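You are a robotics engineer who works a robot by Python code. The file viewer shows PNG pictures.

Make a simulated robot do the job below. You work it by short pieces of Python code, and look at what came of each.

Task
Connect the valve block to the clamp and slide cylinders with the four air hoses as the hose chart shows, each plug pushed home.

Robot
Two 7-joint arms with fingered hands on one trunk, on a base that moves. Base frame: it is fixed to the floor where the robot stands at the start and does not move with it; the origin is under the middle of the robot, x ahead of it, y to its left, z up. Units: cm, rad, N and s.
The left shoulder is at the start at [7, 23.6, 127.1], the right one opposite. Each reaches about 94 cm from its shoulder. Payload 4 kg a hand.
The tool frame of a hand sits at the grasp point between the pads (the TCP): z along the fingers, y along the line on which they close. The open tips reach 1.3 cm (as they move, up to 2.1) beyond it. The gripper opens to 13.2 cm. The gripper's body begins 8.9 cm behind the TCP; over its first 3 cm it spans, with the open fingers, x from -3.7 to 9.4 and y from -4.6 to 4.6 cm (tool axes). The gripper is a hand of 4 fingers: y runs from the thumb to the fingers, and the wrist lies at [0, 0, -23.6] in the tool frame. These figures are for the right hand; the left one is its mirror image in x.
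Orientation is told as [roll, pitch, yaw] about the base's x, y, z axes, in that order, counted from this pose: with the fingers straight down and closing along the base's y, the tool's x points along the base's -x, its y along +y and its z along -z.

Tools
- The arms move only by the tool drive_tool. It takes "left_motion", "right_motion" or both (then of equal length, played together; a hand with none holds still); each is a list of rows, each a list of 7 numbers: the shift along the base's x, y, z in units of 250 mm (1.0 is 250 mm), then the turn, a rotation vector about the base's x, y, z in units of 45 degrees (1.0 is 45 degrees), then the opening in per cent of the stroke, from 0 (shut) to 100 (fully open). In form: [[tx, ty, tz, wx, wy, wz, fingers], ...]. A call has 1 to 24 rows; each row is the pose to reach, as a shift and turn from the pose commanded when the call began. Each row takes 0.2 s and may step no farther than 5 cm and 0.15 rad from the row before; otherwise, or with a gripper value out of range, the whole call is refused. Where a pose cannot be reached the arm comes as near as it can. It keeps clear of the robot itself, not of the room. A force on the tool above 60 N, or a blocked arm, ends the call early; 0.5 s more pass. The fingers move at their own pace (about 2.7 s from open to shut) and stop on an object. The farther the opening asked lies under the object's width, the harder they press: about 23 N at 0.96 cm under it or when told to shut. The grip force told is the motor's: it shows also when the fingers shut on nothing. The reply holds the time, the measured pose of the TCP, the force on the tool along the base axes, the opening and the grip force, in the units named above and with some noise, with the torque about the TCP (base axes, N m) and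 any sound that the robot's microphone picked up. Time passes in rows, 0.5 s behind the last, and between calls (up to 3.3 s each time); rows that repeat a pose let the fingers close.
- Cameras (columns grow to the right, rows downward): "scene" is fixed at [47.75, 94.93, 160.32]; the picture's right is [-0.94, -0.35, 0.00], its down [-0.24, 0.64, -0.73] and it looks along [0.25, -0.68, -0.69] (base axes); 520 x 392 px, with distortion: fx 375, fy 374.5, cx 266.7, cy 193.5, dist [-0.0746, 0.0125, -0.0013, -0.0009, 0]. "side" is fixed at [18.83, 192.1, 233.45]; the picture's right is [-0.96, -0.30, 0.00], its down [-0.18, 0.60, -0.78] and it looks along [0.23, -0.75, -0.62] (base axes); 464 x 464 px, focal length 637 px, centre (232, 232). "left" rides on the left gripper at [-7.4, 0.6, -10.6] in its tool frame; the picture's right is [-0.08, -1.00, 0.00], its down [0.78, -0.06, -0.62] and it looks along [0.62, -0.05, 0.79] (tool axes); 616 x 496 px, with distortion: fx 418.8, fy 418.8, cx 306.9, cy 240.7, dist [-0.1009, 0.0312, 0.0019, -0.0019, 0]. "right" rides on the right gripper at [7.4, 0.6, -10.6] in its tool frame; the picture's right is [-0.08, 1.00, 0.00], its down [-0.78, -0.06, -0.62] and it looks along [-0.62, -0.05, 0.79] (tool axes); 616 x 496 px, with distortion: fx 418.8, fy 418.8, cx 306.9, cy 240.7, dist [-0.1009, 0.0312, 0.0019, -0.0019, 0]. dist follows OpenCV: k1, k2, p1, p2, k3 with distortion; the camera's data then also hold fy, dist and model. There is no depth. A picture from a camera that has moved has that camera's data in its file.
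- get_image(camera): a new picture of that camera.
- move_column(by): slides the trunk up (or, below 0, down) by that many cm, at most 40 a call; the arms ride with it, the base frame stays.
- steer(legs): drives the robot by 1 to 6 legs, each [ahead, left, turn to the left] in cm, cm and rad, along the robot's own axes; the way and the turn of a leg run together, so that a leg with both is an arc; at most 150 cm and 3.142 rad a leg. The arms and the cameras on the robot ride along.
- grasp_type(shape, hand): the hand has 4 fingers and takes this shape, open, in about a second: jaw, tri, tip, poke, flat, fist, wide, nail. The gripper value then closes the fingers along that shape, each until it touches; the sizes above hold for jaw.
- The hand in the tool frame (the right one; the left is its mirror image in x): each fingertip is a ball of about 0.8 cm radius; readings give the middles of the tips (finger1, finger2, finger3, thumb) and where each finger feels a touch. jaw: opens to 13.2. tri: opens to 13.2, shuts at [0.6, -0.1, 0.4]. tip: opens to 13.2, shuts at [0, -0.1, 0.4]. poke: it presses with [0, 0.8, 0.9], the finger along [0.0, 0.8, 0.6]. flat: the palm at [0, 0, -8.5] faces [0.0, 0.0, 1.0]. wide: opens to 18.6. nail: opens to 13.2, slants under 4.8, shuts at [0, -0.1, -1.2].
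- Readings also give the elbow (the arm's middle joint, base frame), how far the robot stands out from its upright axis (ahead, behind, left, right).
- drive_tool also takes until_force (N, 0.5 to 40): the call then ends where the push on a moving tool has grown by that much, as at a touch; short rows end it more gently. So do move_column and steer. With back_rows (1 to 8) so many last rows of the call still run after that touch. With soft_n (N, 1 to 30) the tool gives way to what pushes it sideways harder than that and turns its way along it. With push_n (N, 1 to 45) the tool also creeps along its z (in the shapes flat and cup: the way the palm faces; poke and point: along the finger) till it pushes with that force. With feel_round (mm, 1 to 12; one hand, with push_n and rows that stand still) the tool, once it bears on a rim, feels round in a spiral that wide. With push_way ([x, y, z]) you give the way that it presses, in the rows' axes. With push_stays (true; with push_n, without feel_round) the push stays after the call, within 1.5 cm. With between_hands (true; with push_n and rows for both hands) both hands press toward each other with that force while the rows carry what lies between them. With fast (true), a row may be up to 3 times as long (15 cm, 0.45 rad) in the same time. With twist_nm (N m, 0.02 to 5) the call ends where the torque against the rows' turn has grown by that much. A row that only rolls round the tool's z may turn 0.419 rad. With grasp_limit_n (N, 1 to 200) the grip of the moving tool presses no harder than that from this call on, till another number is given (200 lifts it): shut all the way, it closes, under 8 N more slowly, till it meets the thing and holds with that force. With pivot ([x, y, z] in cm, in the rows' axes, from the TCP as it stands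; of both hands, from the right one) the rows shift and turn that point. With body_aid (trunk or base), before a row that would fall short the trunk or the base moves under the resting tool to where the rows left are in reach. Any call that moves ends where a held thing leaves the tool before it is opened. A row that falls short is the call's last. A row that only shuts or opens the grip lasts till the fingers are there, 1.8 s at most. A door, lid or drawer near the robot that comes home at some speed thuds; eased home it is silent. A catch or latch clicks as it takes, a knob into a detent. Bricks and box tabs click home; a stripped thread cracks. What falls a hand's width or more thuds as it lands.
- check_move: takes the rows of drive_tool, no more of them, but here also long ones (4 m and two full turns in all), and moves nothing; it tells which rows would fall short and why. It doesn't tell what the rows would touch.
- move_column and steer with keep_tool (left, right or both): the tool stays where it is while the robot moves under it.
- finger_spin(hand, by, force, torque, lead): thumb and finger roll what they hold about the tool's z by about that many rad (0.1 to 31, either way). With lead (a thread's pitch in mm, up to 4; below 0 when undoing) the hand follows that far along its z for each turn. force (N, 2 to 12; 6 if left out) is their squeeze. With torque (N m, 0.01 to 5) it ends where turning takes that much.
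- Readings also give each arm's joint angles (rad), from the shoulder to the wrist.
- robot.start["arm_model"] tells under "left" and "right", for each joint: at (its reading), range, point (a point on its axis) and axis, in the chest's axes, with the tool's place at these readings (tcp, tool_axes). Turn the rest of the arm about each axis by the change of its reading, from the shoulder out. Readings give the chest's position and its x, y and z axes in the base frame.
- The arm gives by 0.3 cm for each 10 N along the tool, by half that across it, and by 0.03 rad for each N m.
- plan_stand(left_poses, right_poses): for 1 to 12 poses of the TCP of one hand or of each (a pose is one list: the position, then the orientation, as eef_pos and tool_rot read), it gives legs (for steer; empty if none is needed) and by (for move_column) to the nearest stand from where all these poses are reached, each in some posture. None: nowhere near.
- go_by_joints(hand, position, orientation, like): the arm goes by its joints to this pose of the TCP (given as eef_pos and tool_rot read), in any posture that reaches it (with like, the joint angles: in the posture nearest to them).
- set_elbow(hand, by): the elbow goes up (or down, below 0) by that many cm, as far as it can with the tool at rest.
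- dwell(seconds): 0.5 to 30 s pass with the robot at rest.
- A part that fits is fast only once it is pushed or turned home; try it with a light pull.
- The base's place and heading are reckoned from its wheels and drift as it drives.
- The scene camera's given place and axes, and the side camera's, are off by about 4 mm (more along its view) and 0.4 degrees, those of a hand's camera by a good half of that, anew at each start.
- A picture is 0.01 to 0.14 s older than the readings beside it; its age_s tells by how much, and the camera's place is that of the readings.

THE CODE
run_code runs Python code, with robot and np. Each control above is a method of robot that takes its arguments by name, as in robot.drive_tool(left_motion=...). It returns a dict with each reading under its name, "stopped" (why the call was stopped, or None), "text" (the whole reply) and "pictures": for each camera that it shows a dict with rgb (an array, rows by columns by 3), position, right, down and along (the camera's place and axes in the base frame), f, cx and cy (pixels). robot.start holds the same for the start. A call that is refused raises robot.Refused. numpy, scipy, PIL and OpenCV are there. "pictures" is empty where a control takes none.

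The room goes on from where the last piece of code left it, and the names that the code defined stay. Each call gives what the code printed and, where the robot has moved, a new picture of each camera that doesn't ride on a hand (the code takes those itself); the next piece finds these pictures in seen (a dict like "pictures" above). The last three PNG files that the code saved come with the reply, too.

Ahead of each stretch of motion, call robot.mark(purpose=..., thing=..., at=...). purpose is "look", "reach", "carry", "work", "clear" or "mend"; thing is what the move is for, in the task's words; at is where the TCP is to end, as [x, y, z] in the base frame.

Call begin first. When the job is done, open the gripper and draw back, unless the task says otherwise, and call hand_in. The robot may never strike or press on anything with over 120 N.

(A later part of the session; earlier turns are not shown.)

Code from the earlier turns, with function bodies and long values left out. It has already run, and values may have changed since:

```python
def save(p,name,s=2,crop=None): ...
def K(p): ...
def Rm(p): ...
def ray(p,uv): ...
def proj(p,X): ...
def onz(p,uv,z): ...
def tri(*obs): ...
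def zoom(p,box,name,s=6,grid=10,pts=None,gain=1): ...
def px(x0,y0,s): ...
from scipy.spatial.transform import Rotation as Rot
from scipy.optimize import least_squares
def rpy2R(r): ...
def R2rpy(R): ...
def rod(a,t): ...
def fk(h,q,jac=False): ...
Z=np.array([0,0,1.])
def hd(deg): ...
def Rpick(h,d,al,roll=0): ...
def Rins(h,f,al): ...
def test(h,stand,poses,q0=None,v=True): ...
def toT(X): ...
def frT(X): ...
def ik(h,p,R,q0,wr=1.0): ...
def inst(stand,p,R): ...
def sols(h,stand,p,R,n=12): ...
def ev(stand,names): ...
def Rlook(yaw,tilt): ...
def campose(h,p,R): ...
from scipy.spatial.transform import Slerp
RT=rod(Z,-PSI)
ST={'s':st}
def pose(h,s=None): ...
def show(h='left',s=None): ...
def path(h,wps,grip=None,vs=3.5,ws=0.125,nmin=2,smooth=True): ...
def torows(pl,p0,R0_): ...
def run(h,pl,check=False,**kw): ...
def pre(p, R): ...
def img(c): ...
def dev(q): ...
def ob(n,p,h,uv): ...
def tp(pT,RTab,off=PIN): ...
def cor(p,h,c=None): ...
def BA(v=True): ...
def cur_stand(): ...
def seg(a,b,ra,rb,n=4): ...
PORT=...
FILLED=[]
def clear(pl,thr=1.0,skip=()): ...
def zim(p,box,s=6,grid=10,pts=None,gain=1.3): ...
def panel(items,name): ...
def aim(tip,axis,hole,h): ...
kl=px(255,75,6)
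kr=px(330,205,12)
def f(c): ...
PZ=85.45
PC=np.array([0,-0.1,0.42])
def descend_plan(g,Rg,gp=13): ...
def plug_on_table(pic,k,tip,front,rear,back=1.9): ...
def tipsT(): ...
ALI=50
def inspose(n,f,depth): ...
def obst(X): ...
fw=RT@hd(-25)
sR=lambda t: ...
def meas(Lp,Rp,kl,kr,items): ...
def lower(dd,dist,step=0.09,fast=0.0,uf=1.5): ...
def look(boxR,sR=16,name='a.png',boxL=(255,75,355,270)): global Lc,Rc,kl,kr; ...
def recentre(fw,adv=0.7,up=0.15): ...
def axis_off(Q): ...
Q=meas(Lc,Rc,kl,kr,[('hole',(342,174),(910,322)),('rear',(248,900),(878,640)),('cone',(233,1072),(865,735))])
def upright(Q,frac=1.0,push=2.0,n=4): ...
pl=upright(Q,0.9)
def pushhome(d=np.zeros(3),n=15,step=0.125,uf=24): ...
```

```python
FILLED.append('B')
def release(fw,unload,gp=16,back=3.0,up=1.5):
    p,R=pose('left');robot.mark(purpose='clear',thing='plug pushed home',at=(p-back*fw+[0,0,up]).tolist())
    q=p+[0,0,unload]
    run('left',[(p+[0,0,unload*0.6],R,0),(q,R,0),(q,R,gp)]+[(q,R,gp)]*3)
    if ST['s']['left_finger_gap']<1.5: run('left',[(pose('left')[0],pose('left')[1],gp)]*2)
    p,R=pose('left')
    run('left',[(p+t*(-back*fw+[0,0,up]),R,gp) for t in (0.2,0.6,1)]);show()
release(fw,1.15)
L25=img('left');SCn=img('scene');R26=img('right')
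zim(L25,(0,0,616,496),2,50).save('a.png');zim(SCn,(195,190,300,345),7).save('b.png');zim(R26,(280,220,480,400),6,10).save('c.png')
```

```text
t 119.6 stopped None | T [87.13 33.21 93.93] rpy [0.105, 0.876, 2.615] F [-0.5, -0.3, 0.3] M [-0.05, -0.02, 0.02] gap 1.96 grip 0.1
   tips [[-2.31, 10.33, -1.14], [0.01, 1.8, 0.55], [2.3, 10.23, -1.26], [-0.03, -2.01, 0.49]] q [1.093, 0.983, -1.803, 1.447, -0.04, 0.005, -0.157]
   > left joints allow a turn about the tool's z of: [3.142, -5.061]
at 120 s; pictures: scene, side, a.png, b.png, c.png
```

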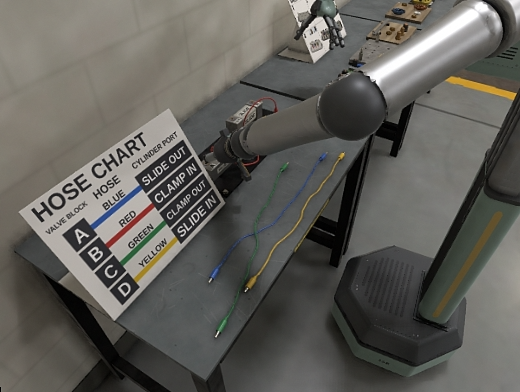

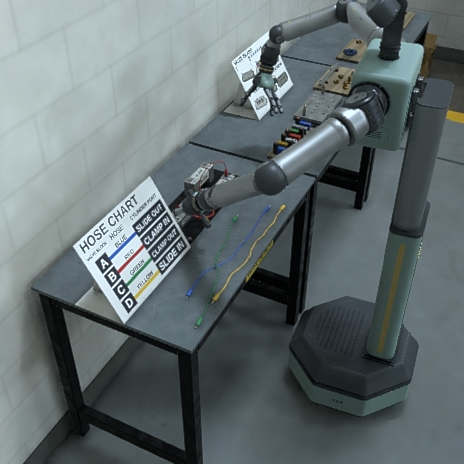

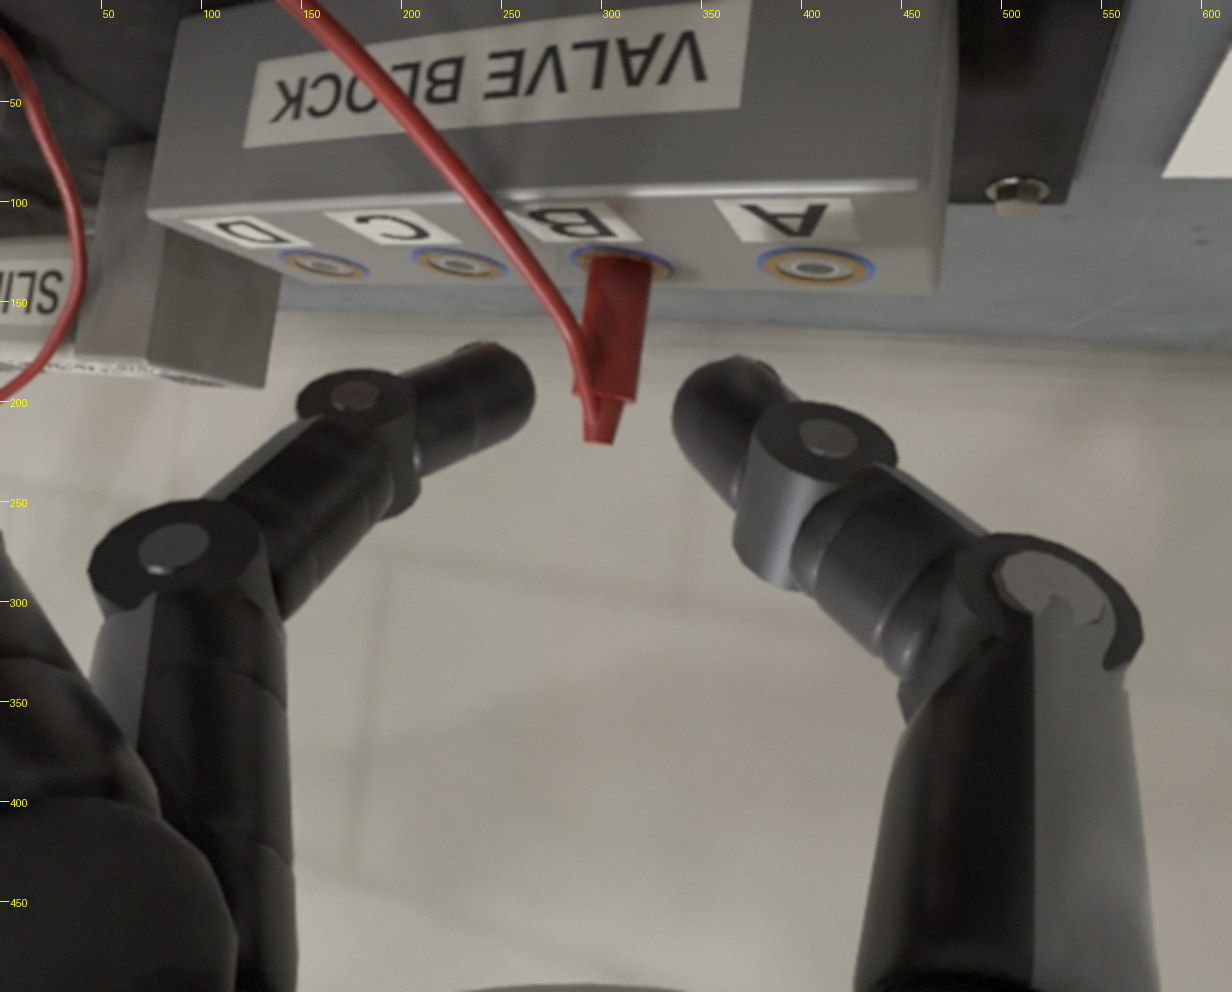

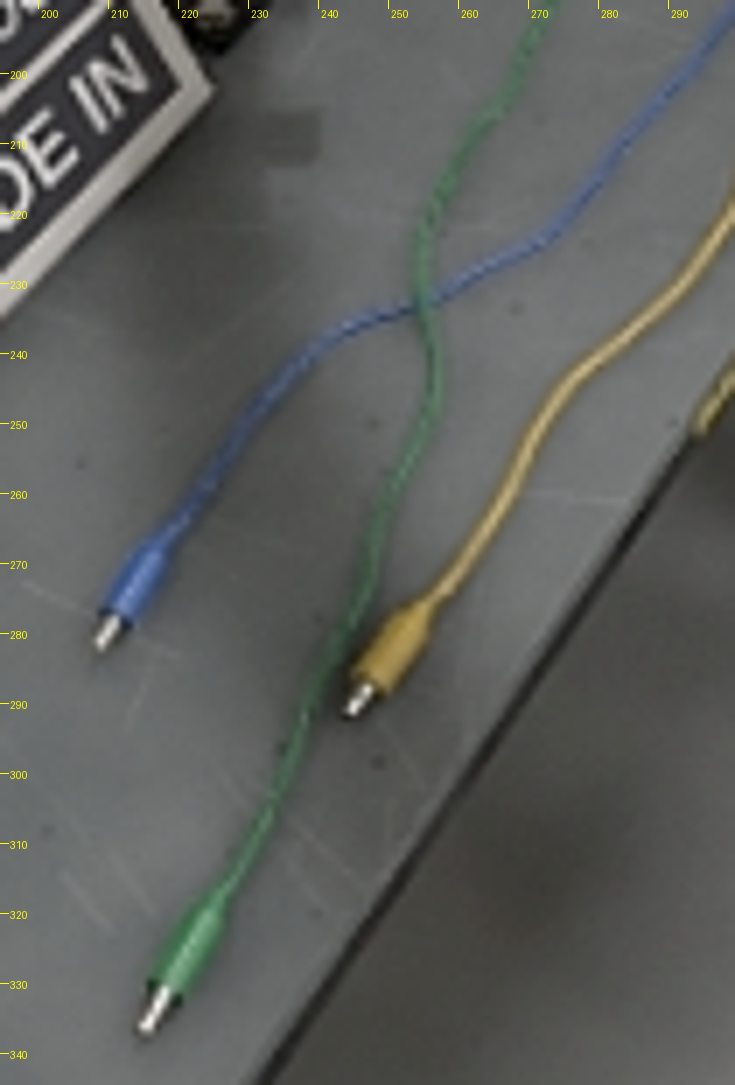

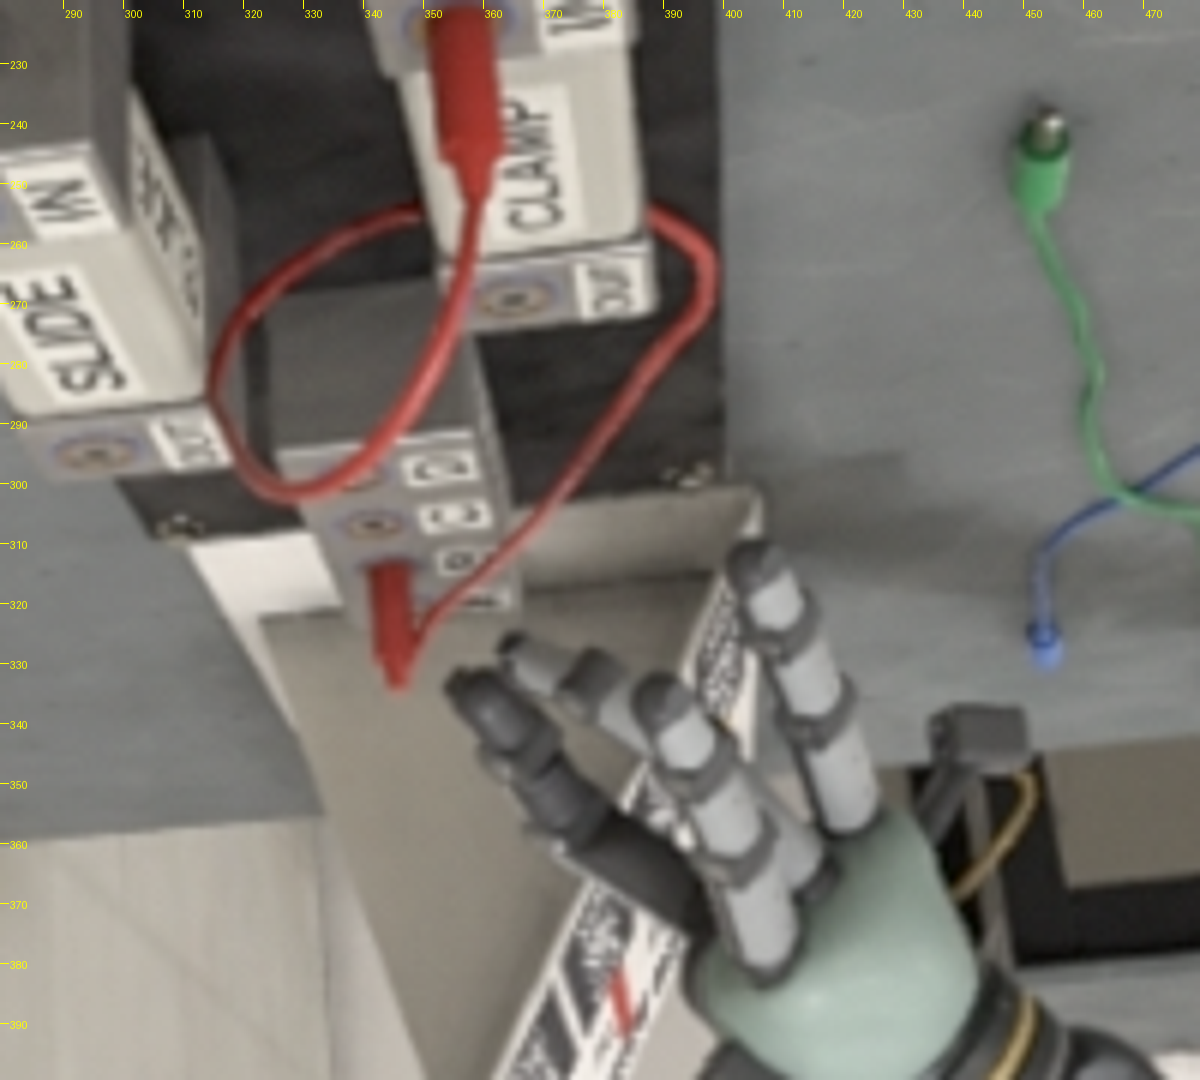

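```python
def scene_plug(pic,k,tip,rear):
    cs=cor(pic,'scene');t,r_=[toT(onz(cs,k(*q),PZ)) for q in (tip,rear)];d=(t-r_)/np.linalg.norm(t-r_);g=t-3.3*d;g[2]=86.1
    print(t,r_,np.degrees(np.arctan2(d[1],d[0])).round(1),g);return g,d
g,d=scene_plug(SCn,px(195,190,7),(146,1033),(207,915))
Rg=Rpick('left',d,52,0.5);p,R=pose('left');ph,Rh=tp(g+[0,0,3.5],Rg,PC)
sl=Slerp([0,1],Rot.from_matrix([R,Rh]))
pl=path('left',[(frT([78,36,97]),sR(0.12)),(frT([66,50,98]),sR(0.6)),(frT([59.5,68,93.5]),sR(0.97)),(ph,Rh)],grip=16,vs=3.2,ws=0.125);print(len(pl));clear(pl,2.5)
r=run('left',pl,check=True)
if 'every row' in r['text']:
    robot.mark(purpose='reach',thing='green hose, left plug',at=tp(g,Rg,PC)[0].tolist())
    run('left',pl);show()
    Lh=img('left');zim(Lh,(0,0,616,496),2,50).save('a.png');zim(Lh,(245,110,365,290),6).save('b.png')
```

```text
[58.75 76.51 85.45] [59.34 72.44 85.45] 98.3 [59.23 73.25 86.1 ]
20
clearance< 2.5 {('thumb', 'chart'): (0.81, 0)}
every row is in reach
left fingertips at the last pose, as now bent (base frame): [[60.2, 62.9, 92.6], [68.7, 62.7, 89.6], [60.2, 60.0, 89.0], [72.5, 62.5, 89.6]]
t 124.0 stopped None | T [59.19 73.06 89.77] rpy [0.027, -0.905, 1.529] F [0.1, -0.3, -0.1] M [0.01, 0.0, -0.02] gap 1.96 grip 0.1
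   tips [[-2.31, 10.33, -1.14], [0.01, 1.8, 0.55], [2.3, 10.23, -1.26], [-0.03, -2.01, 0.49]] q [1.236, 0.934, -2.197, 1.157, -1.084, -0.688, -1.045]
   > left joints allow a turn about the tool's z of: [2.094, -6.283]
at 124 s; pictures: scene, side, a.png, b.png
```

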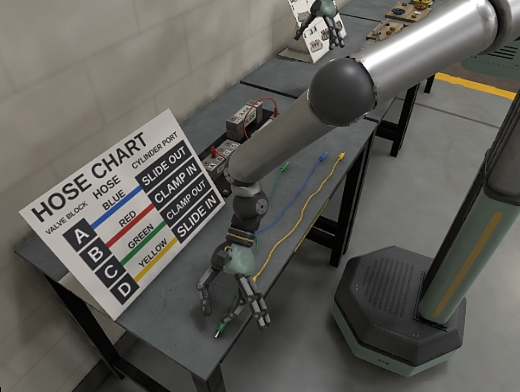

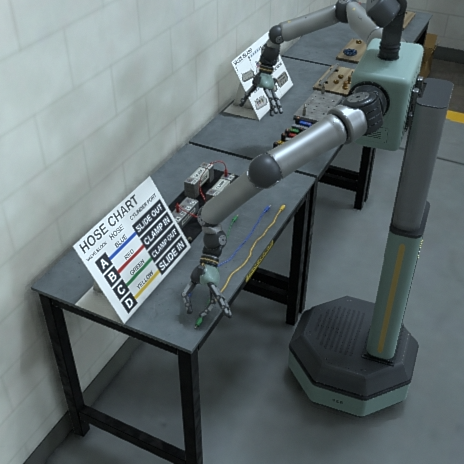

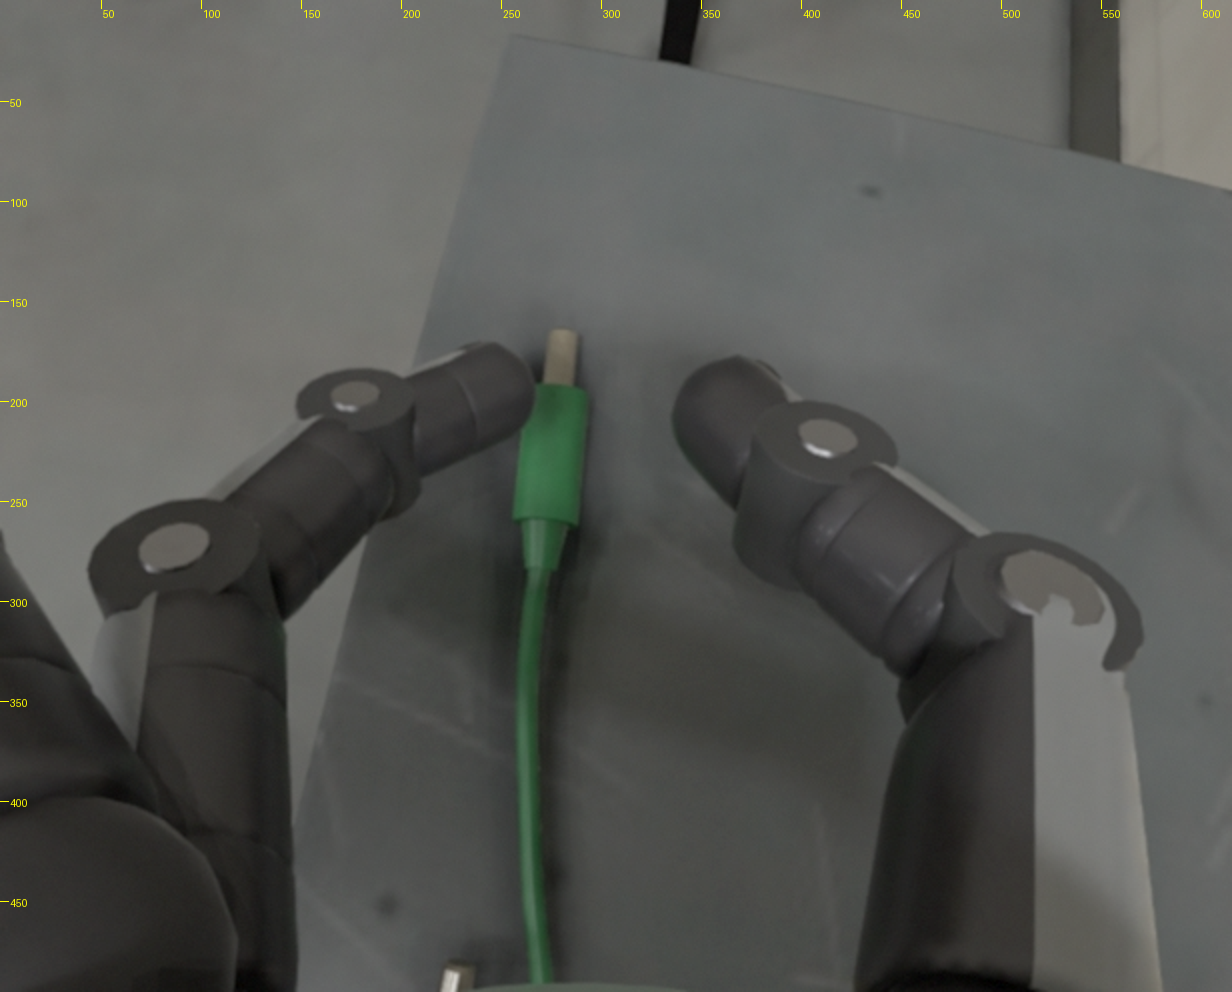

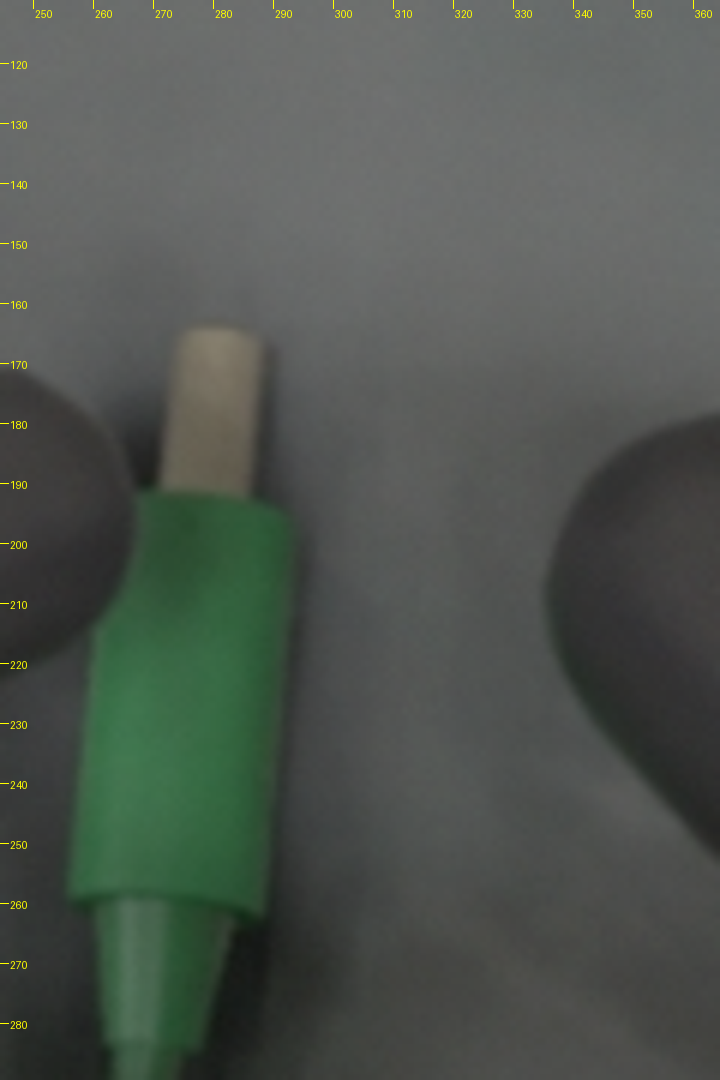

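```python
g,d=plug_on_table(Lh,px(245,110,6),(220,338),(203,510),(167,912),back=2.1)
Rg=Rpick('left',d,52,0.5)
run('left',descend_plan(g,Rg),until_force=4);show();tipsT()
Lc=img('left');zim(Lc,(160,80,460,300),4,20).save('a.png')
```

```text
tip [57.68 76.2  85.45] front [57.83 74.93 85.45] rear [58.17 72.16 85.45] len 4.08 ang 96.9 g [58.09 72.83 86.1 ]
t 127.9 stopped stopped in row 14 (left hand): the force on the tool changed by as much as was asked; the commanded pose now lies on the row's line, as far along as the tool got | T [57.98 72.48 86.46] rpy [0.011, -0.906, 1.522] F [-0.6, 0.3, 1.6] M [0.03, -0.05, 0.02] gap 1.76 grip 0.1
   tips [[-2.33, 10.04, -0.99], [-0.03, 1.73, 0.46], [2.3, 10.2, -1.25], [-0.05, -1.81, 0.38]] q [1.124, 0.922, -2.133, 1.119, -1.012, -0.733, -1.075]
   > left_touch: [-, -, -, [0.56, -2.03, 1.41]]
   > left joints allow a turn about the tool's z of: [2.094, -6.283]
   > stopped in row 14 (left hand): the force on the tool changed by as much as was asked; the commanded pose now lies on the row's line, as far along as the tool got
[[47.96, 71.88, 88.97], [56.22, 72.64, 86.21], [48.16, 68.82, 85.49], [59.73, 73.04, 86.25]]
at 128 s; pictures: scene, side, a.png
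```

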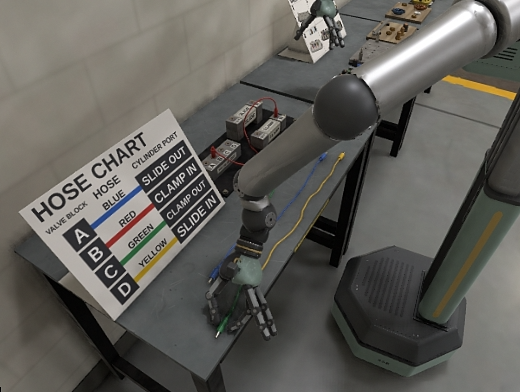

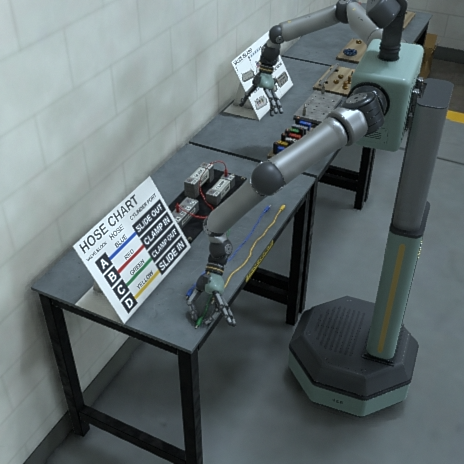

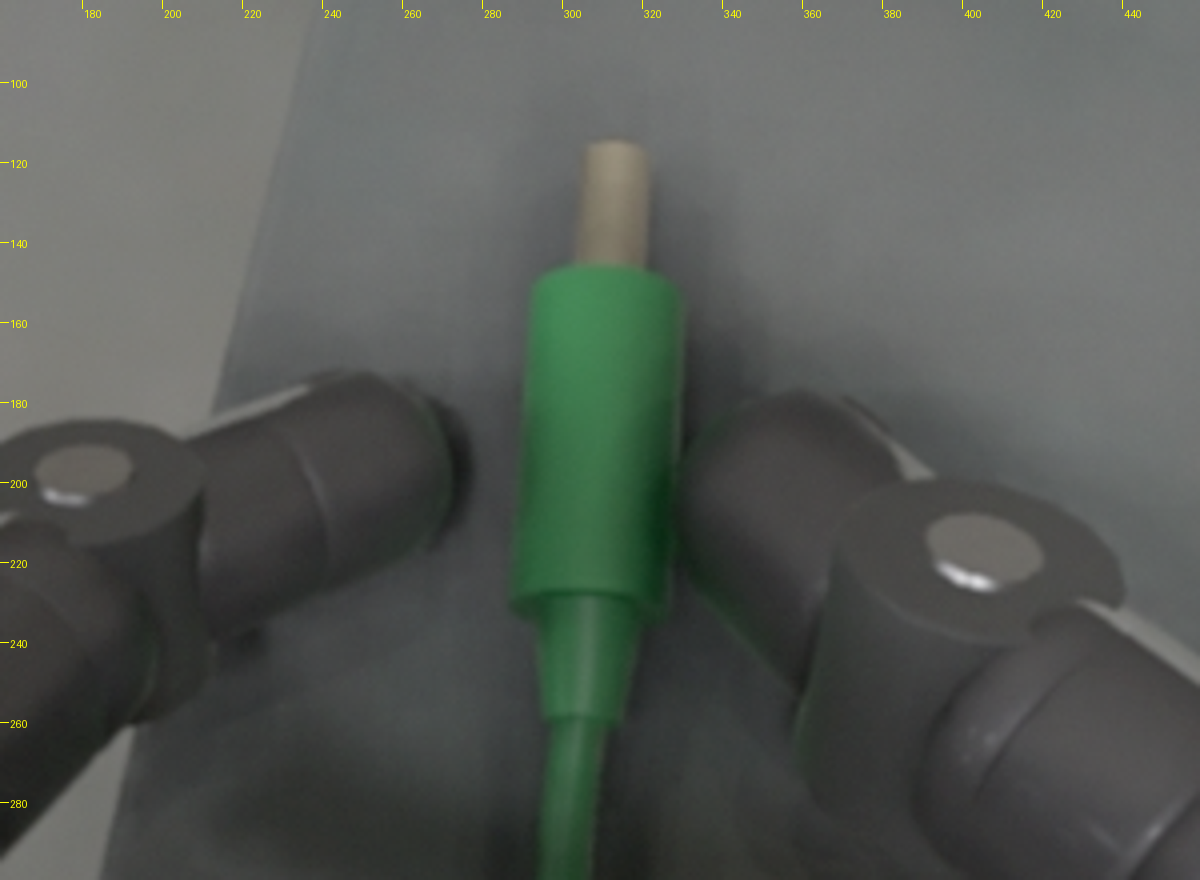

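```python
def pinch(dy=0.0,dax=0.0,d=None,press=0.2):
    p0,R0_=pose('left');y=R0_[:,1].copy();y[2]=0
    sh=dy*y+(frT(dax*d) if d is not None else 0);pd=p0+sh+[0,0,-press]
    run('left',[(p0+sh,R0_,13),(pd,R0_,13)]+[(pd,R0_,0)]*3,grasp_limit_n=5);show();tipsT()
def lift(thing,at):
    p0,R0_=pose('left');robot.mark(purpose='carry',thing=thing,at=frT(at).tolist())
    run('left',[(p0+[0,0,z],R0_,0) for z in (0.2,0.6,1.1,1.8,2.5)]);show()
pinch(-0.13);lift('green hose plug to valve port C',PORT['C']+[0,0,3.5])
Lc=img('left');zim(Lc,(160,80,460,300),4,20).save('a.png')
for f_ in (5,15,25,45,65):
    print(f_,end=' ');clear([inspose('C',f_,-2),inspose('C',f_,0.4),inspose('C',f_,1.4)],1.4)
```

```text
t 129.8 stopped None | T [58.19 72.61 86.38] rpy [0.004, -0.91, 1.53] F [2.5, 0.2, 5.0] M [0.05, -0.07, -0.01] gap 0.66 grip 4.7
   tips [[-2.33, 9.13, -0.33], [-0.01, 1.15, 0.52], [2.25, 9.34, -0.49], [-0.02, -1.44, 0.47]] q [1.121, 0.918, -2.133, 1.108, -1.005, -0.733, -1.077]
   > left_mean force: [1.73, -0.68, 5.69]
   > left_touch: [-, [0.24, 0.45, 0.68], -, [0.36, -1.22, 1.05]]
   > right_mean force: [0.05, -0.2, 0.08]
   > left joints allow a turn about the tool's z of: [2.094, -6.283]
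[[48.99, 72.6, 88.44], [57.0, 72.88, 86.07], [49.15, 69.66, 84.93], [59.57, 73.17, 86.1]]
t 131.3 stopped None | T [58.01 72.43 88.62] rpy [0.013, -0.909, 1.523] F [-0.1, 0.2, -0.4] M [0.0, -0.02, -0.01] gap 0.75 grip 3.3
   tips [[-2.32, 9.03, -0.38], [-0.01, 1.15, 0.52], [2.28, 8.91, -0.18], [0.01, -1.44, 0.29]] q [1.178, 0.974, -2.122, 1.201, -1.068, -0.763, -1.065]
   > left_touch: [-, [0.23, 0.63, 0.73], -, [0.15, -0.75, 0.6]]
   > left joints allow a turn about the tool's z of: [2.094, -6.283]
5 clearance< 1.4 {('thumb', 'plugB'): (0.11, 2)}
15 clearance< 1.4 {('thumb', 'plugB'): (0.61, 2), ('idleC', 'slide'): (0.8, 2)}
25 clearance< 1.4 {('idleC', 'slide'): (-0.12, 1), ('thumb', 'plugB'): (0.95, 2)}
45 clearance< 1.4 {('idleC', 'slide'): (0.9, 1)}
65 clearance< 1.4 {}
at 131 s; pictures: scene, side, a.png
```

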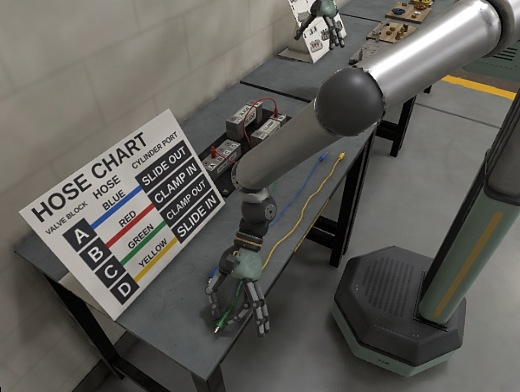

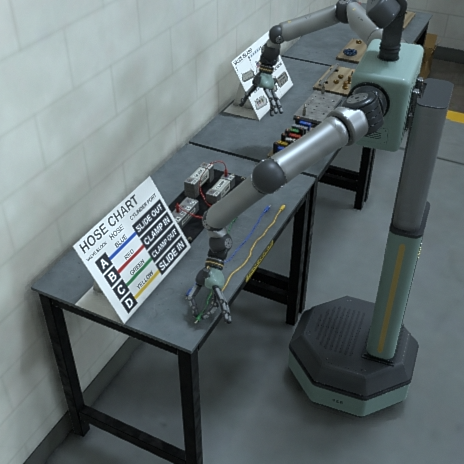

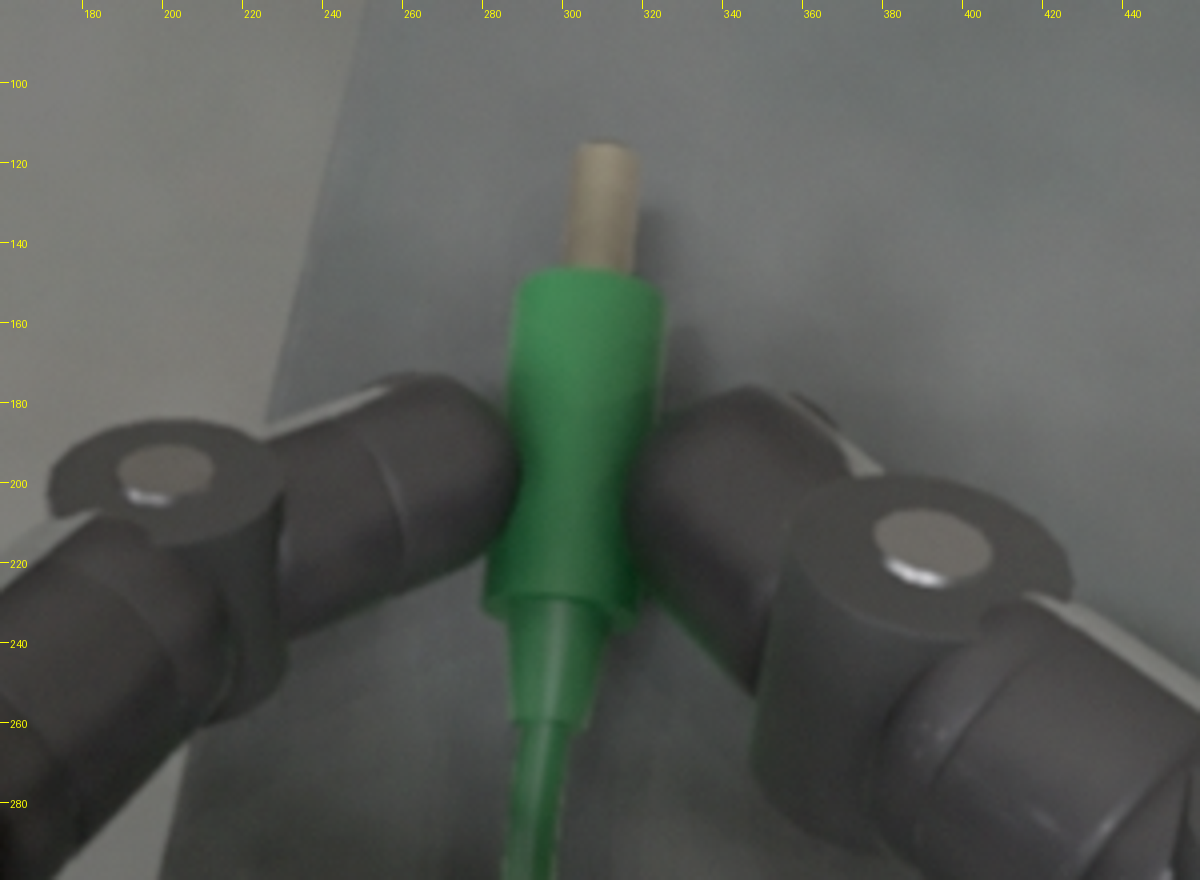

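```python
FC=50;p,R=pose('left');ph,Rh=inspose('C',FC,-1.5);fw=RT@hd(FC)
Rmid=RT@Rins('left',hd(0),62)
sl=Slerp([0,1],Rot.from_matrix([R,Rmid]))
pl=path('left',[(frT([59.5,70,94]),sR(0.15)),(frT([65,54,100]),sR(0.65)),(frT([73,38,100]),Rmid),(frT([83,27,97]),RT@Rins('left',hd(FC-8),ALI)),(frT([87.5,26,95.7]),Rh),(ph,Rh)],vs=2.5,ws=0.12);print(len(pl));clear(pl,2.5)
clear([inspose('C',FC,0.4),inspose('C',FC,1.4)],1.6)
r=run('left',pl,check=True)
if 'every row' in r['text']:
    run('left',pl);show()
    look((322,288,362,353),boxL=(255,60,355,270));zim(Lc,(0,0,616,496),2,50).save('b.png');zim(Rc,(280,220,520,400),5,10).save('c.png')
```

```text
29
clearance< 2.5 {('idleC', 'slide'): (1.94, 27), ('thumb', 'plugB'): (2.48, 28)}
clearance< 1.6 {('idleC', 'slide'): (1.35, 0), ('finger', 'valve'): (1.46, 1), ('thumb', 'valve'): (1.44, 1), ('thumb', 'plugB'): (1.59, 1)}
every row is in reach
left fingertips at the last pose, as now bent (base frame): [[98.0, 3.7, 94.1], [94.6, 11.2, 95.0], [100.6, 6.1, 97.0], [92.8, 13.0, 95.1]]
t 138.9 stopped None | T [90.3  27.26 95.25] rpy [-0.008, 0.704, -2.437] F [-0.4, -0.3, -0.5] M [-0.02, 0.01, 0.0] gap 0.67 grip 3.3
   tips [[-2.32, 9.03, -0.38], [-0.01, 1.15, 0.52], [2.31, 9.13, -0.43], [0.03, -1.37, 0.38]] q [1.229, 0.276, -1.644, 1.082, -1.267, -0.916, 1.564]
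   > left_touch: [-, [0.13, 0.48, 0.73], -, [0.21, -0.65, 0.56]]
   > left joints allow a turn about the tool's z of: [5.061, -4.538]
offsets [   0  600 1240]
at 139 s; pictures: scene, side, a.png, b.png, c.png
```

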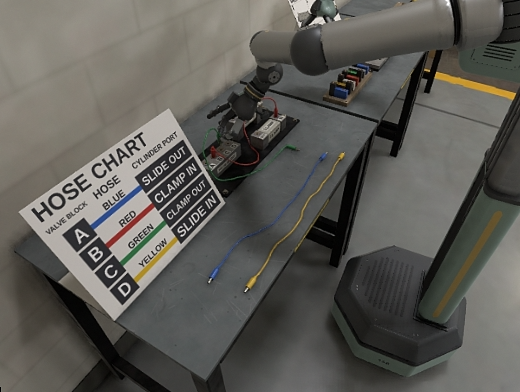

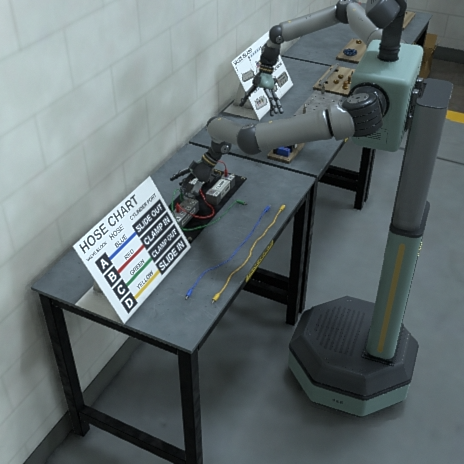

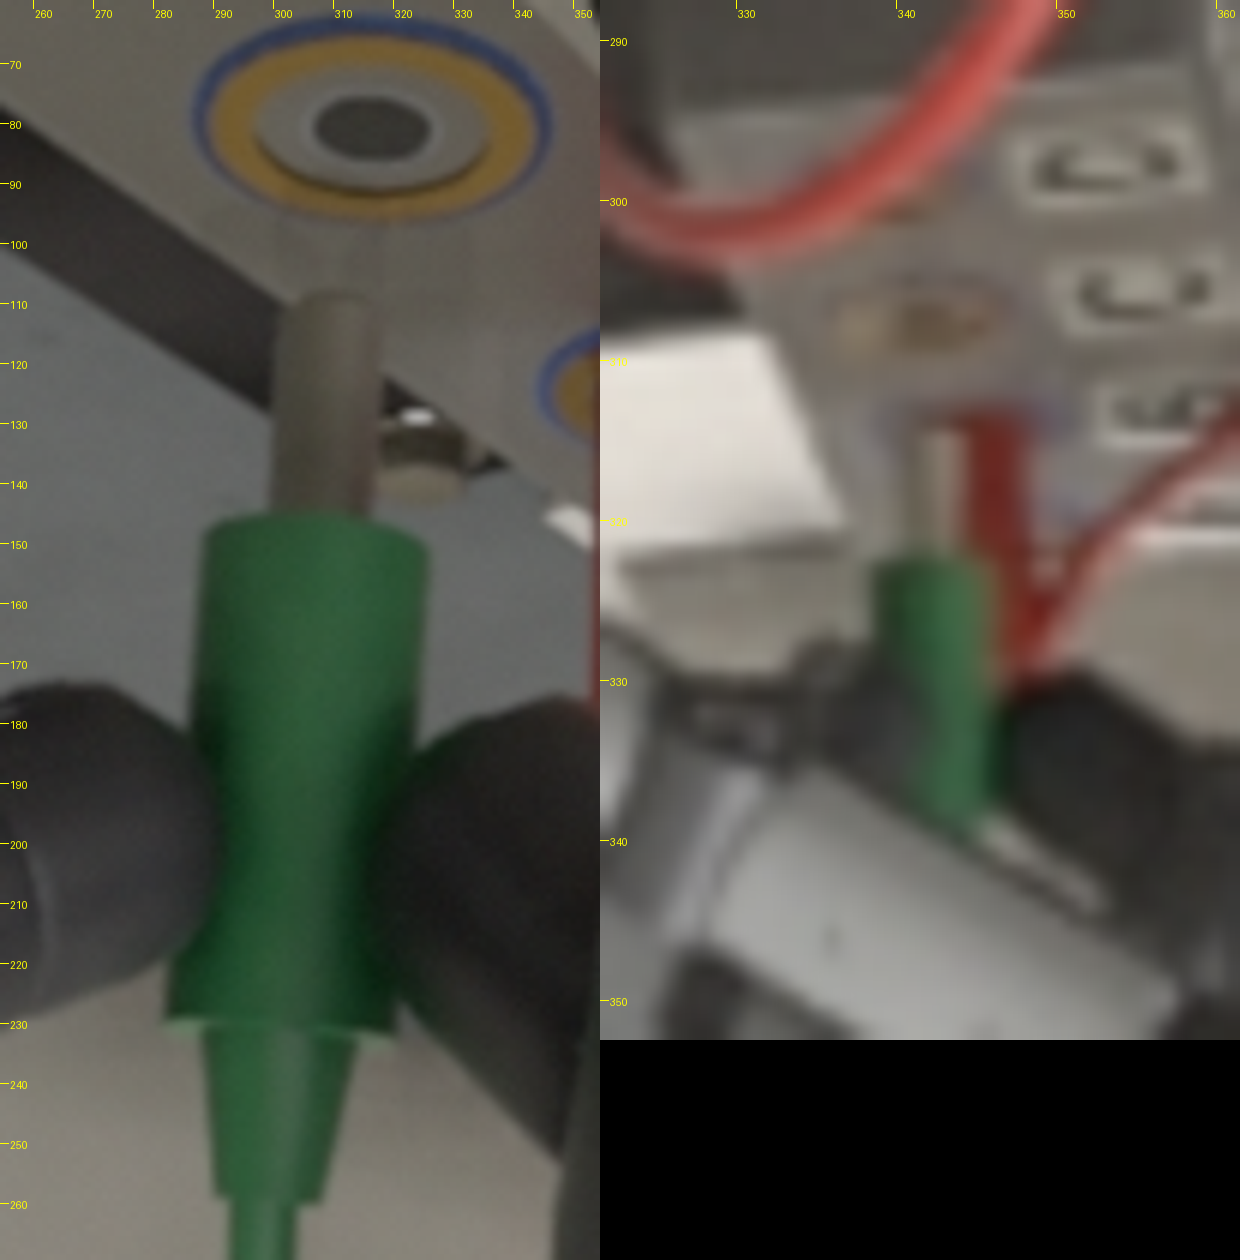

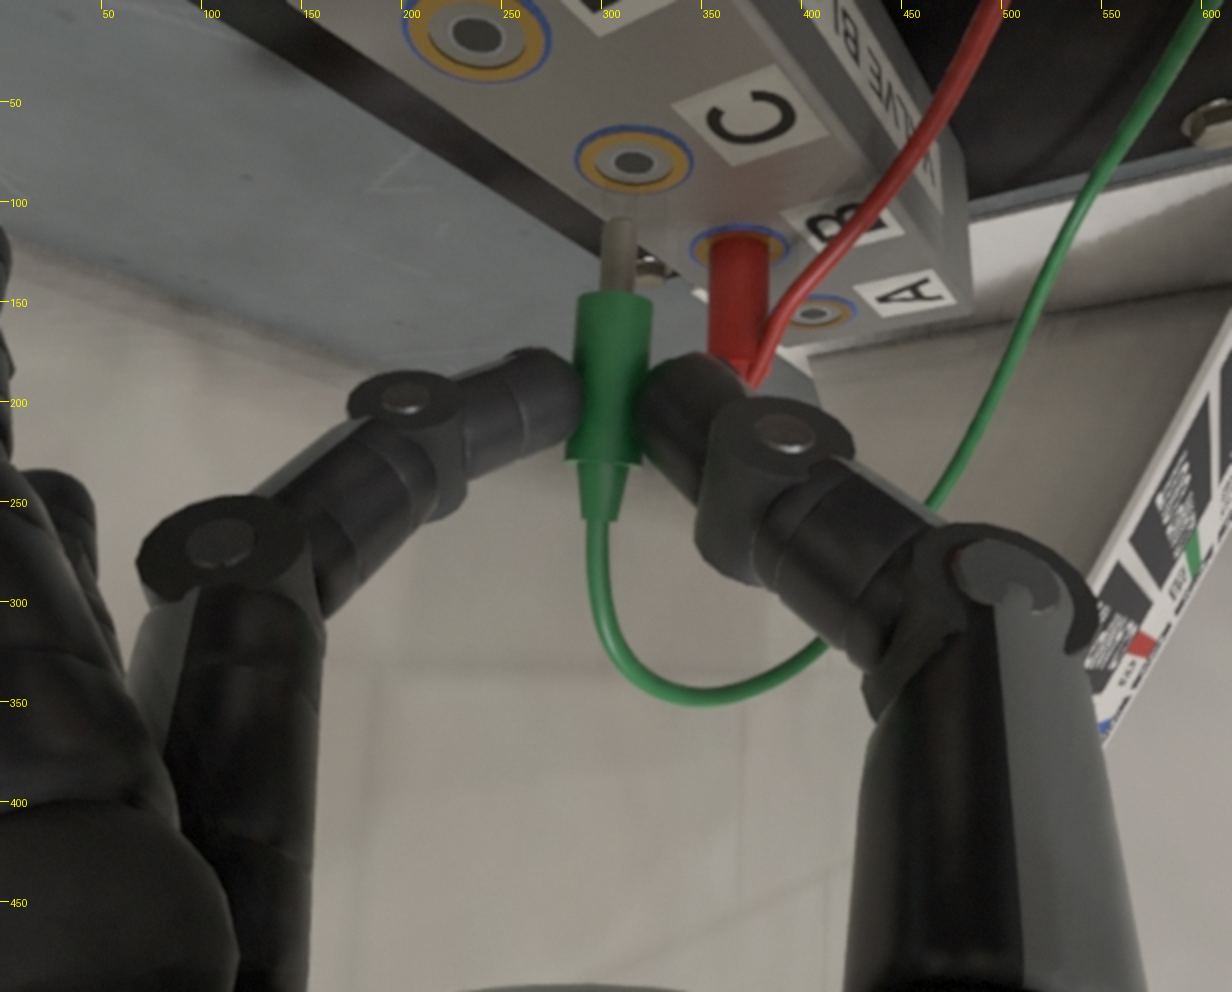

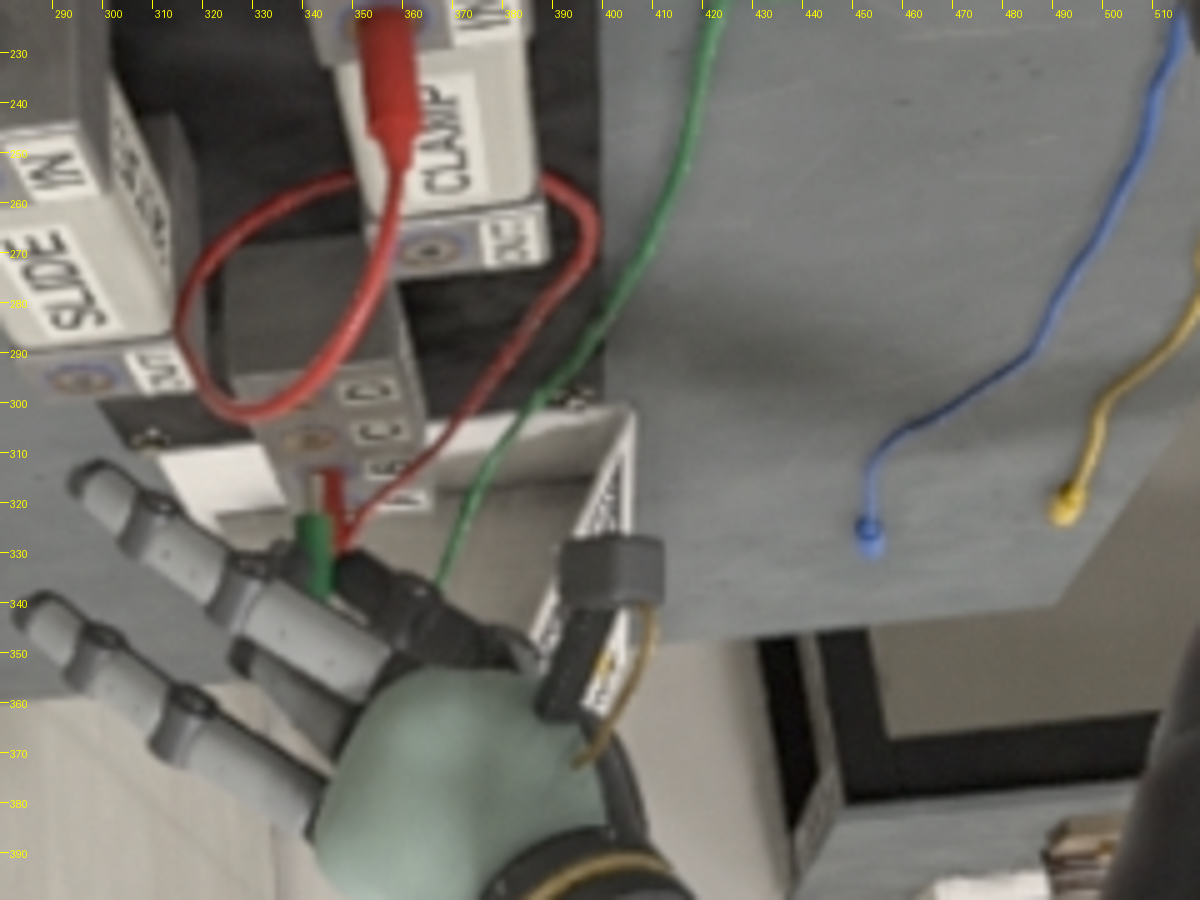

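```python
SP={'tip':0,'front':1.33,'rear':4.05,'cone':4.93}
def fitplug(hole,Lo,Ro,Raxis=(),offp=None,v=True):
    cl,cr=cor(Lc,'left'),cor(Rc,'right');p,R=pose('left');Q={}
    X,e=tri((cl,kl(*hole[0])),(cr,kr(*hole[1])));Q['hole']=X
    cl=dict(cl);cr=dict(cr)
    for c,uv in ((cl,kl(*hole[0])),(cr,kr(*hole[1]))):
        r_=np.array(uv)-proj(c,X);c['cx']+=r_[0];c['cy']+=r_[1]
    c_=p+R@np.array([0,-0.05,0.47])
    def pts(x): a=np.r_[x[3:5],1];a/=np.linalg.norm(a);return x[:3],a
    def f(x):
        t,a=pts(x);r=[(proj(cl,t+SP[n]*a)-kl(*uv))/np.array([0.5,1.2]) for n,uv in Lo.items()]+[(proj(cr,t+SP[n]*a)-kr(*uv))/np.array([0.25,0.8]) for n,uv in Ro.items()]
        r=list(np.ravel(r))
        for uv in Raxis:
            A_,B_=proj(cr,t),proj(cr,t+4*a);n_=np.array([A_[1]-B_[1],B_[0]-A_[0]]);r.append((np.array(kr(*uv))-A_)@n_/np.linalg.norm(n_)/0.35)
        if offp is not None:
            n_=np.cross(R[:,1],a);n_*=np.sign(n_@R[:,2])/np.linalg.norm(n_);r.append(((t-c_)@n_-offp)/0.12)
        return np.array(r)
    s=least_squares(f,np.r_[X+[0,0,0.5],0,0]);t,a=pts(s.x)
    Q['tip']=t;Q['rear']=t+4.05*a;n_=np.cross(R[:,1],a);n_*=np.sign(n_@R[:,2])/np.linalg.norm(n_)
    if v:
        at=toT(a);print('hole',toT(X),e,'hole-tip',toT(X-t),'lean(top)',np.degrees(at[:2]/at[2]),'fwd lean',np.degrees(a@fw).round(1),'offset',((t-c_)@n_).round(2),'res',s.fun.round(1))
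    return Q
Q=fitplug([(371,129),(925,325)],{'tip':(329,300),'front':(316,545),'rear':(280,1027),'cone':(268,1200)},{'tip':(930,432),'front':(930,570)},[(955,790)],0.55)
```

```text
hole [90.65 28.18 90.42] [array([ 0.7, -2. ]), array([-0.2,  0.4])] hole-tip [ 0.03  0.36 -1.4 ] lean(top) [2.56 1.23] fwd lean 2.6 offset 0.47 res [-0.   2.  -0.7 -1.   0.1 -0.1  0.4 -1.1  0.7  0.9  1.6 -0.  -2.3 -0.7]
at 139 s; pictures: none, as the robot has not moved
```

```python
SP.update({'front':1.3,'rear':4.08,'cone':4.95})
def fitplug(hole,Lo,Ro,Raxis=(),offp=None,leanp=None):
    cl,cr=cor(Lc,'left'),cor(Rc,'right');p,R=pose('left');Q={}
    X,e=tri((cl,kl(*hole[0])),(cr,kr(*hole[1])));Q['hole']=X
    cl=dict(cl);cr=dict(cr)
    for c,uv in ((cl,kl(*hole[0])),(cr,kr(*hole[1]))):
        r_=np.array(uv)-proj(c,X);c['cx']+=r_[0];c['cy']+=r_[1]
    c_=p+R@np.array([0,-0.05,0.47])
    def pts(x): a=np.r_[x[3:5],1];a/=np.linalg.norm(a);return x[:3],a
    def f(x):
        t,a=pts(x);r=[(proj(cl,t+SP[n]*a)-kl(*uv))/np.array([0.5,0.8]) for n,uv in Lo.items()]+[(proj(cr,t+SP[n]*a)-kr(*uv))/np.array([0.25,1.0]) for n,uv in Ro.items()]
        r=list(np.ravel(r))
        for uv in Raxis:
            A_,B_=proj(cr,t),proj(cr,t+4*a);n_=np.array([A_[1]-B_[1],B_[0]-A_[0]]);r.append((np.array(kr(*uv))-A_)@n_/np.linalg.norm(n_)/0.5)
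        if offp is not None:
            n_=np.cross(R[:,1],a);n_*=np.sign(n_@R[:,2])/np.linalg.norm(n_);r.append(((t-c_)@n_-offp)/0.1)
        return np.array(r)
    s=least_squares(f,np.r_[X+[0,0,0.5],0,0]);t,a=pts(s.x)
    Q['tip']=t;Q['rear']=t+4.08*a;n_=np.cross(R[:,1],a);n_*=np.sign(n_@R[:,2])/np.linalg.norm(n_)
    at=toT(a);print('hole',toT(X),e,'hole-tip',toT(X-t),'fwd',((X-t)@fw).round(2),'lean(top)',np.degrees(at[:2]/at[2]),'fwd lean',np.degrees(a@fw).round(1),'offset',((t-c_)@n_).round(2),'res',s.fun.round(1))
    return Q
Q=fitplug([(371,129),(925,325)],{'tip':(329,300),'front':(316,545),'rear':(280,1027),'cone':(268,1200)},{'tip':(930,432),'front':(930,570)},[(935,750)],0.55)
pa,Ra=aim(Q['tip'],Q['tip']-Q['rear'],Q['hole']-0.08*fw,0.4);clear([(pa,Ra),(pa-[0,0,0.8],Ra),(pa-[0,0,1.6]+0.6*fw,Ra)],1.6)
```

```text
hole [90.65 28.18 90.42] [array([ 0.7, -2. ]), array([-0.2,  0.4])] hole-tip [ 0.03  0.36 -1.37] fwd 0.3 lean(top) [4.57 3.79] fwd lean 5.8 offset 0.64 res [ 0.1  2.1 -0.6 -2.6 -0.1  1.3  0.2 -0.9  0.7  0.5  0.6 -0.3 -0.4  0.9]
clearance< 1.6 {('finger', 'valve'): (1.27, 2), ('thumb', 'valve'): (1.21, 2), ('thumb', 'plugB'): (1.42, 2)}
at 139 s; pictures: none, as the robot has not moved
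```

```python
def goto(pa,Ra,ts=(0.25,0.65,0.9,1)):
    p0,R0_=pose('left');sl=Slerp([0,1],Rot.from_matrix([R0_,Ra]))
    run('left',[(p0+(pa-p0)*t,sl(min(1,t*1.2)).as_matrix(),0) for t in ts]);show()
goto(pa,Ra);look((322,288,362,353))
```

```text
t 140.1 stopped None | T [90.24 27.25 94.4 ] rpy [0.023, 0.797, -2.415] F [-0.1, -1.0, -0.1] M [0.0, -0.02, -0.01] gap 0.67 grip 2.7
   tips [[-2.32, 9.03, -0.38], [-0.01, 1.15, 0.52], [2.31, 9.13, -0.43], [0.03, -1.37, 0.38]] q [1.199, 0.264, -1.693, 1.098, -1.22, -1.019, 1.611]
   > left_touch: [-, [0.28, 0.48, 0.67], -, [0.22, -0.74, 0.65]]
   > left joints allow a turn about the tool's z of: [5.061, -4.538]
offsets [   0  600 1240]
at 140 s; pictures: scene, side, a.png
```

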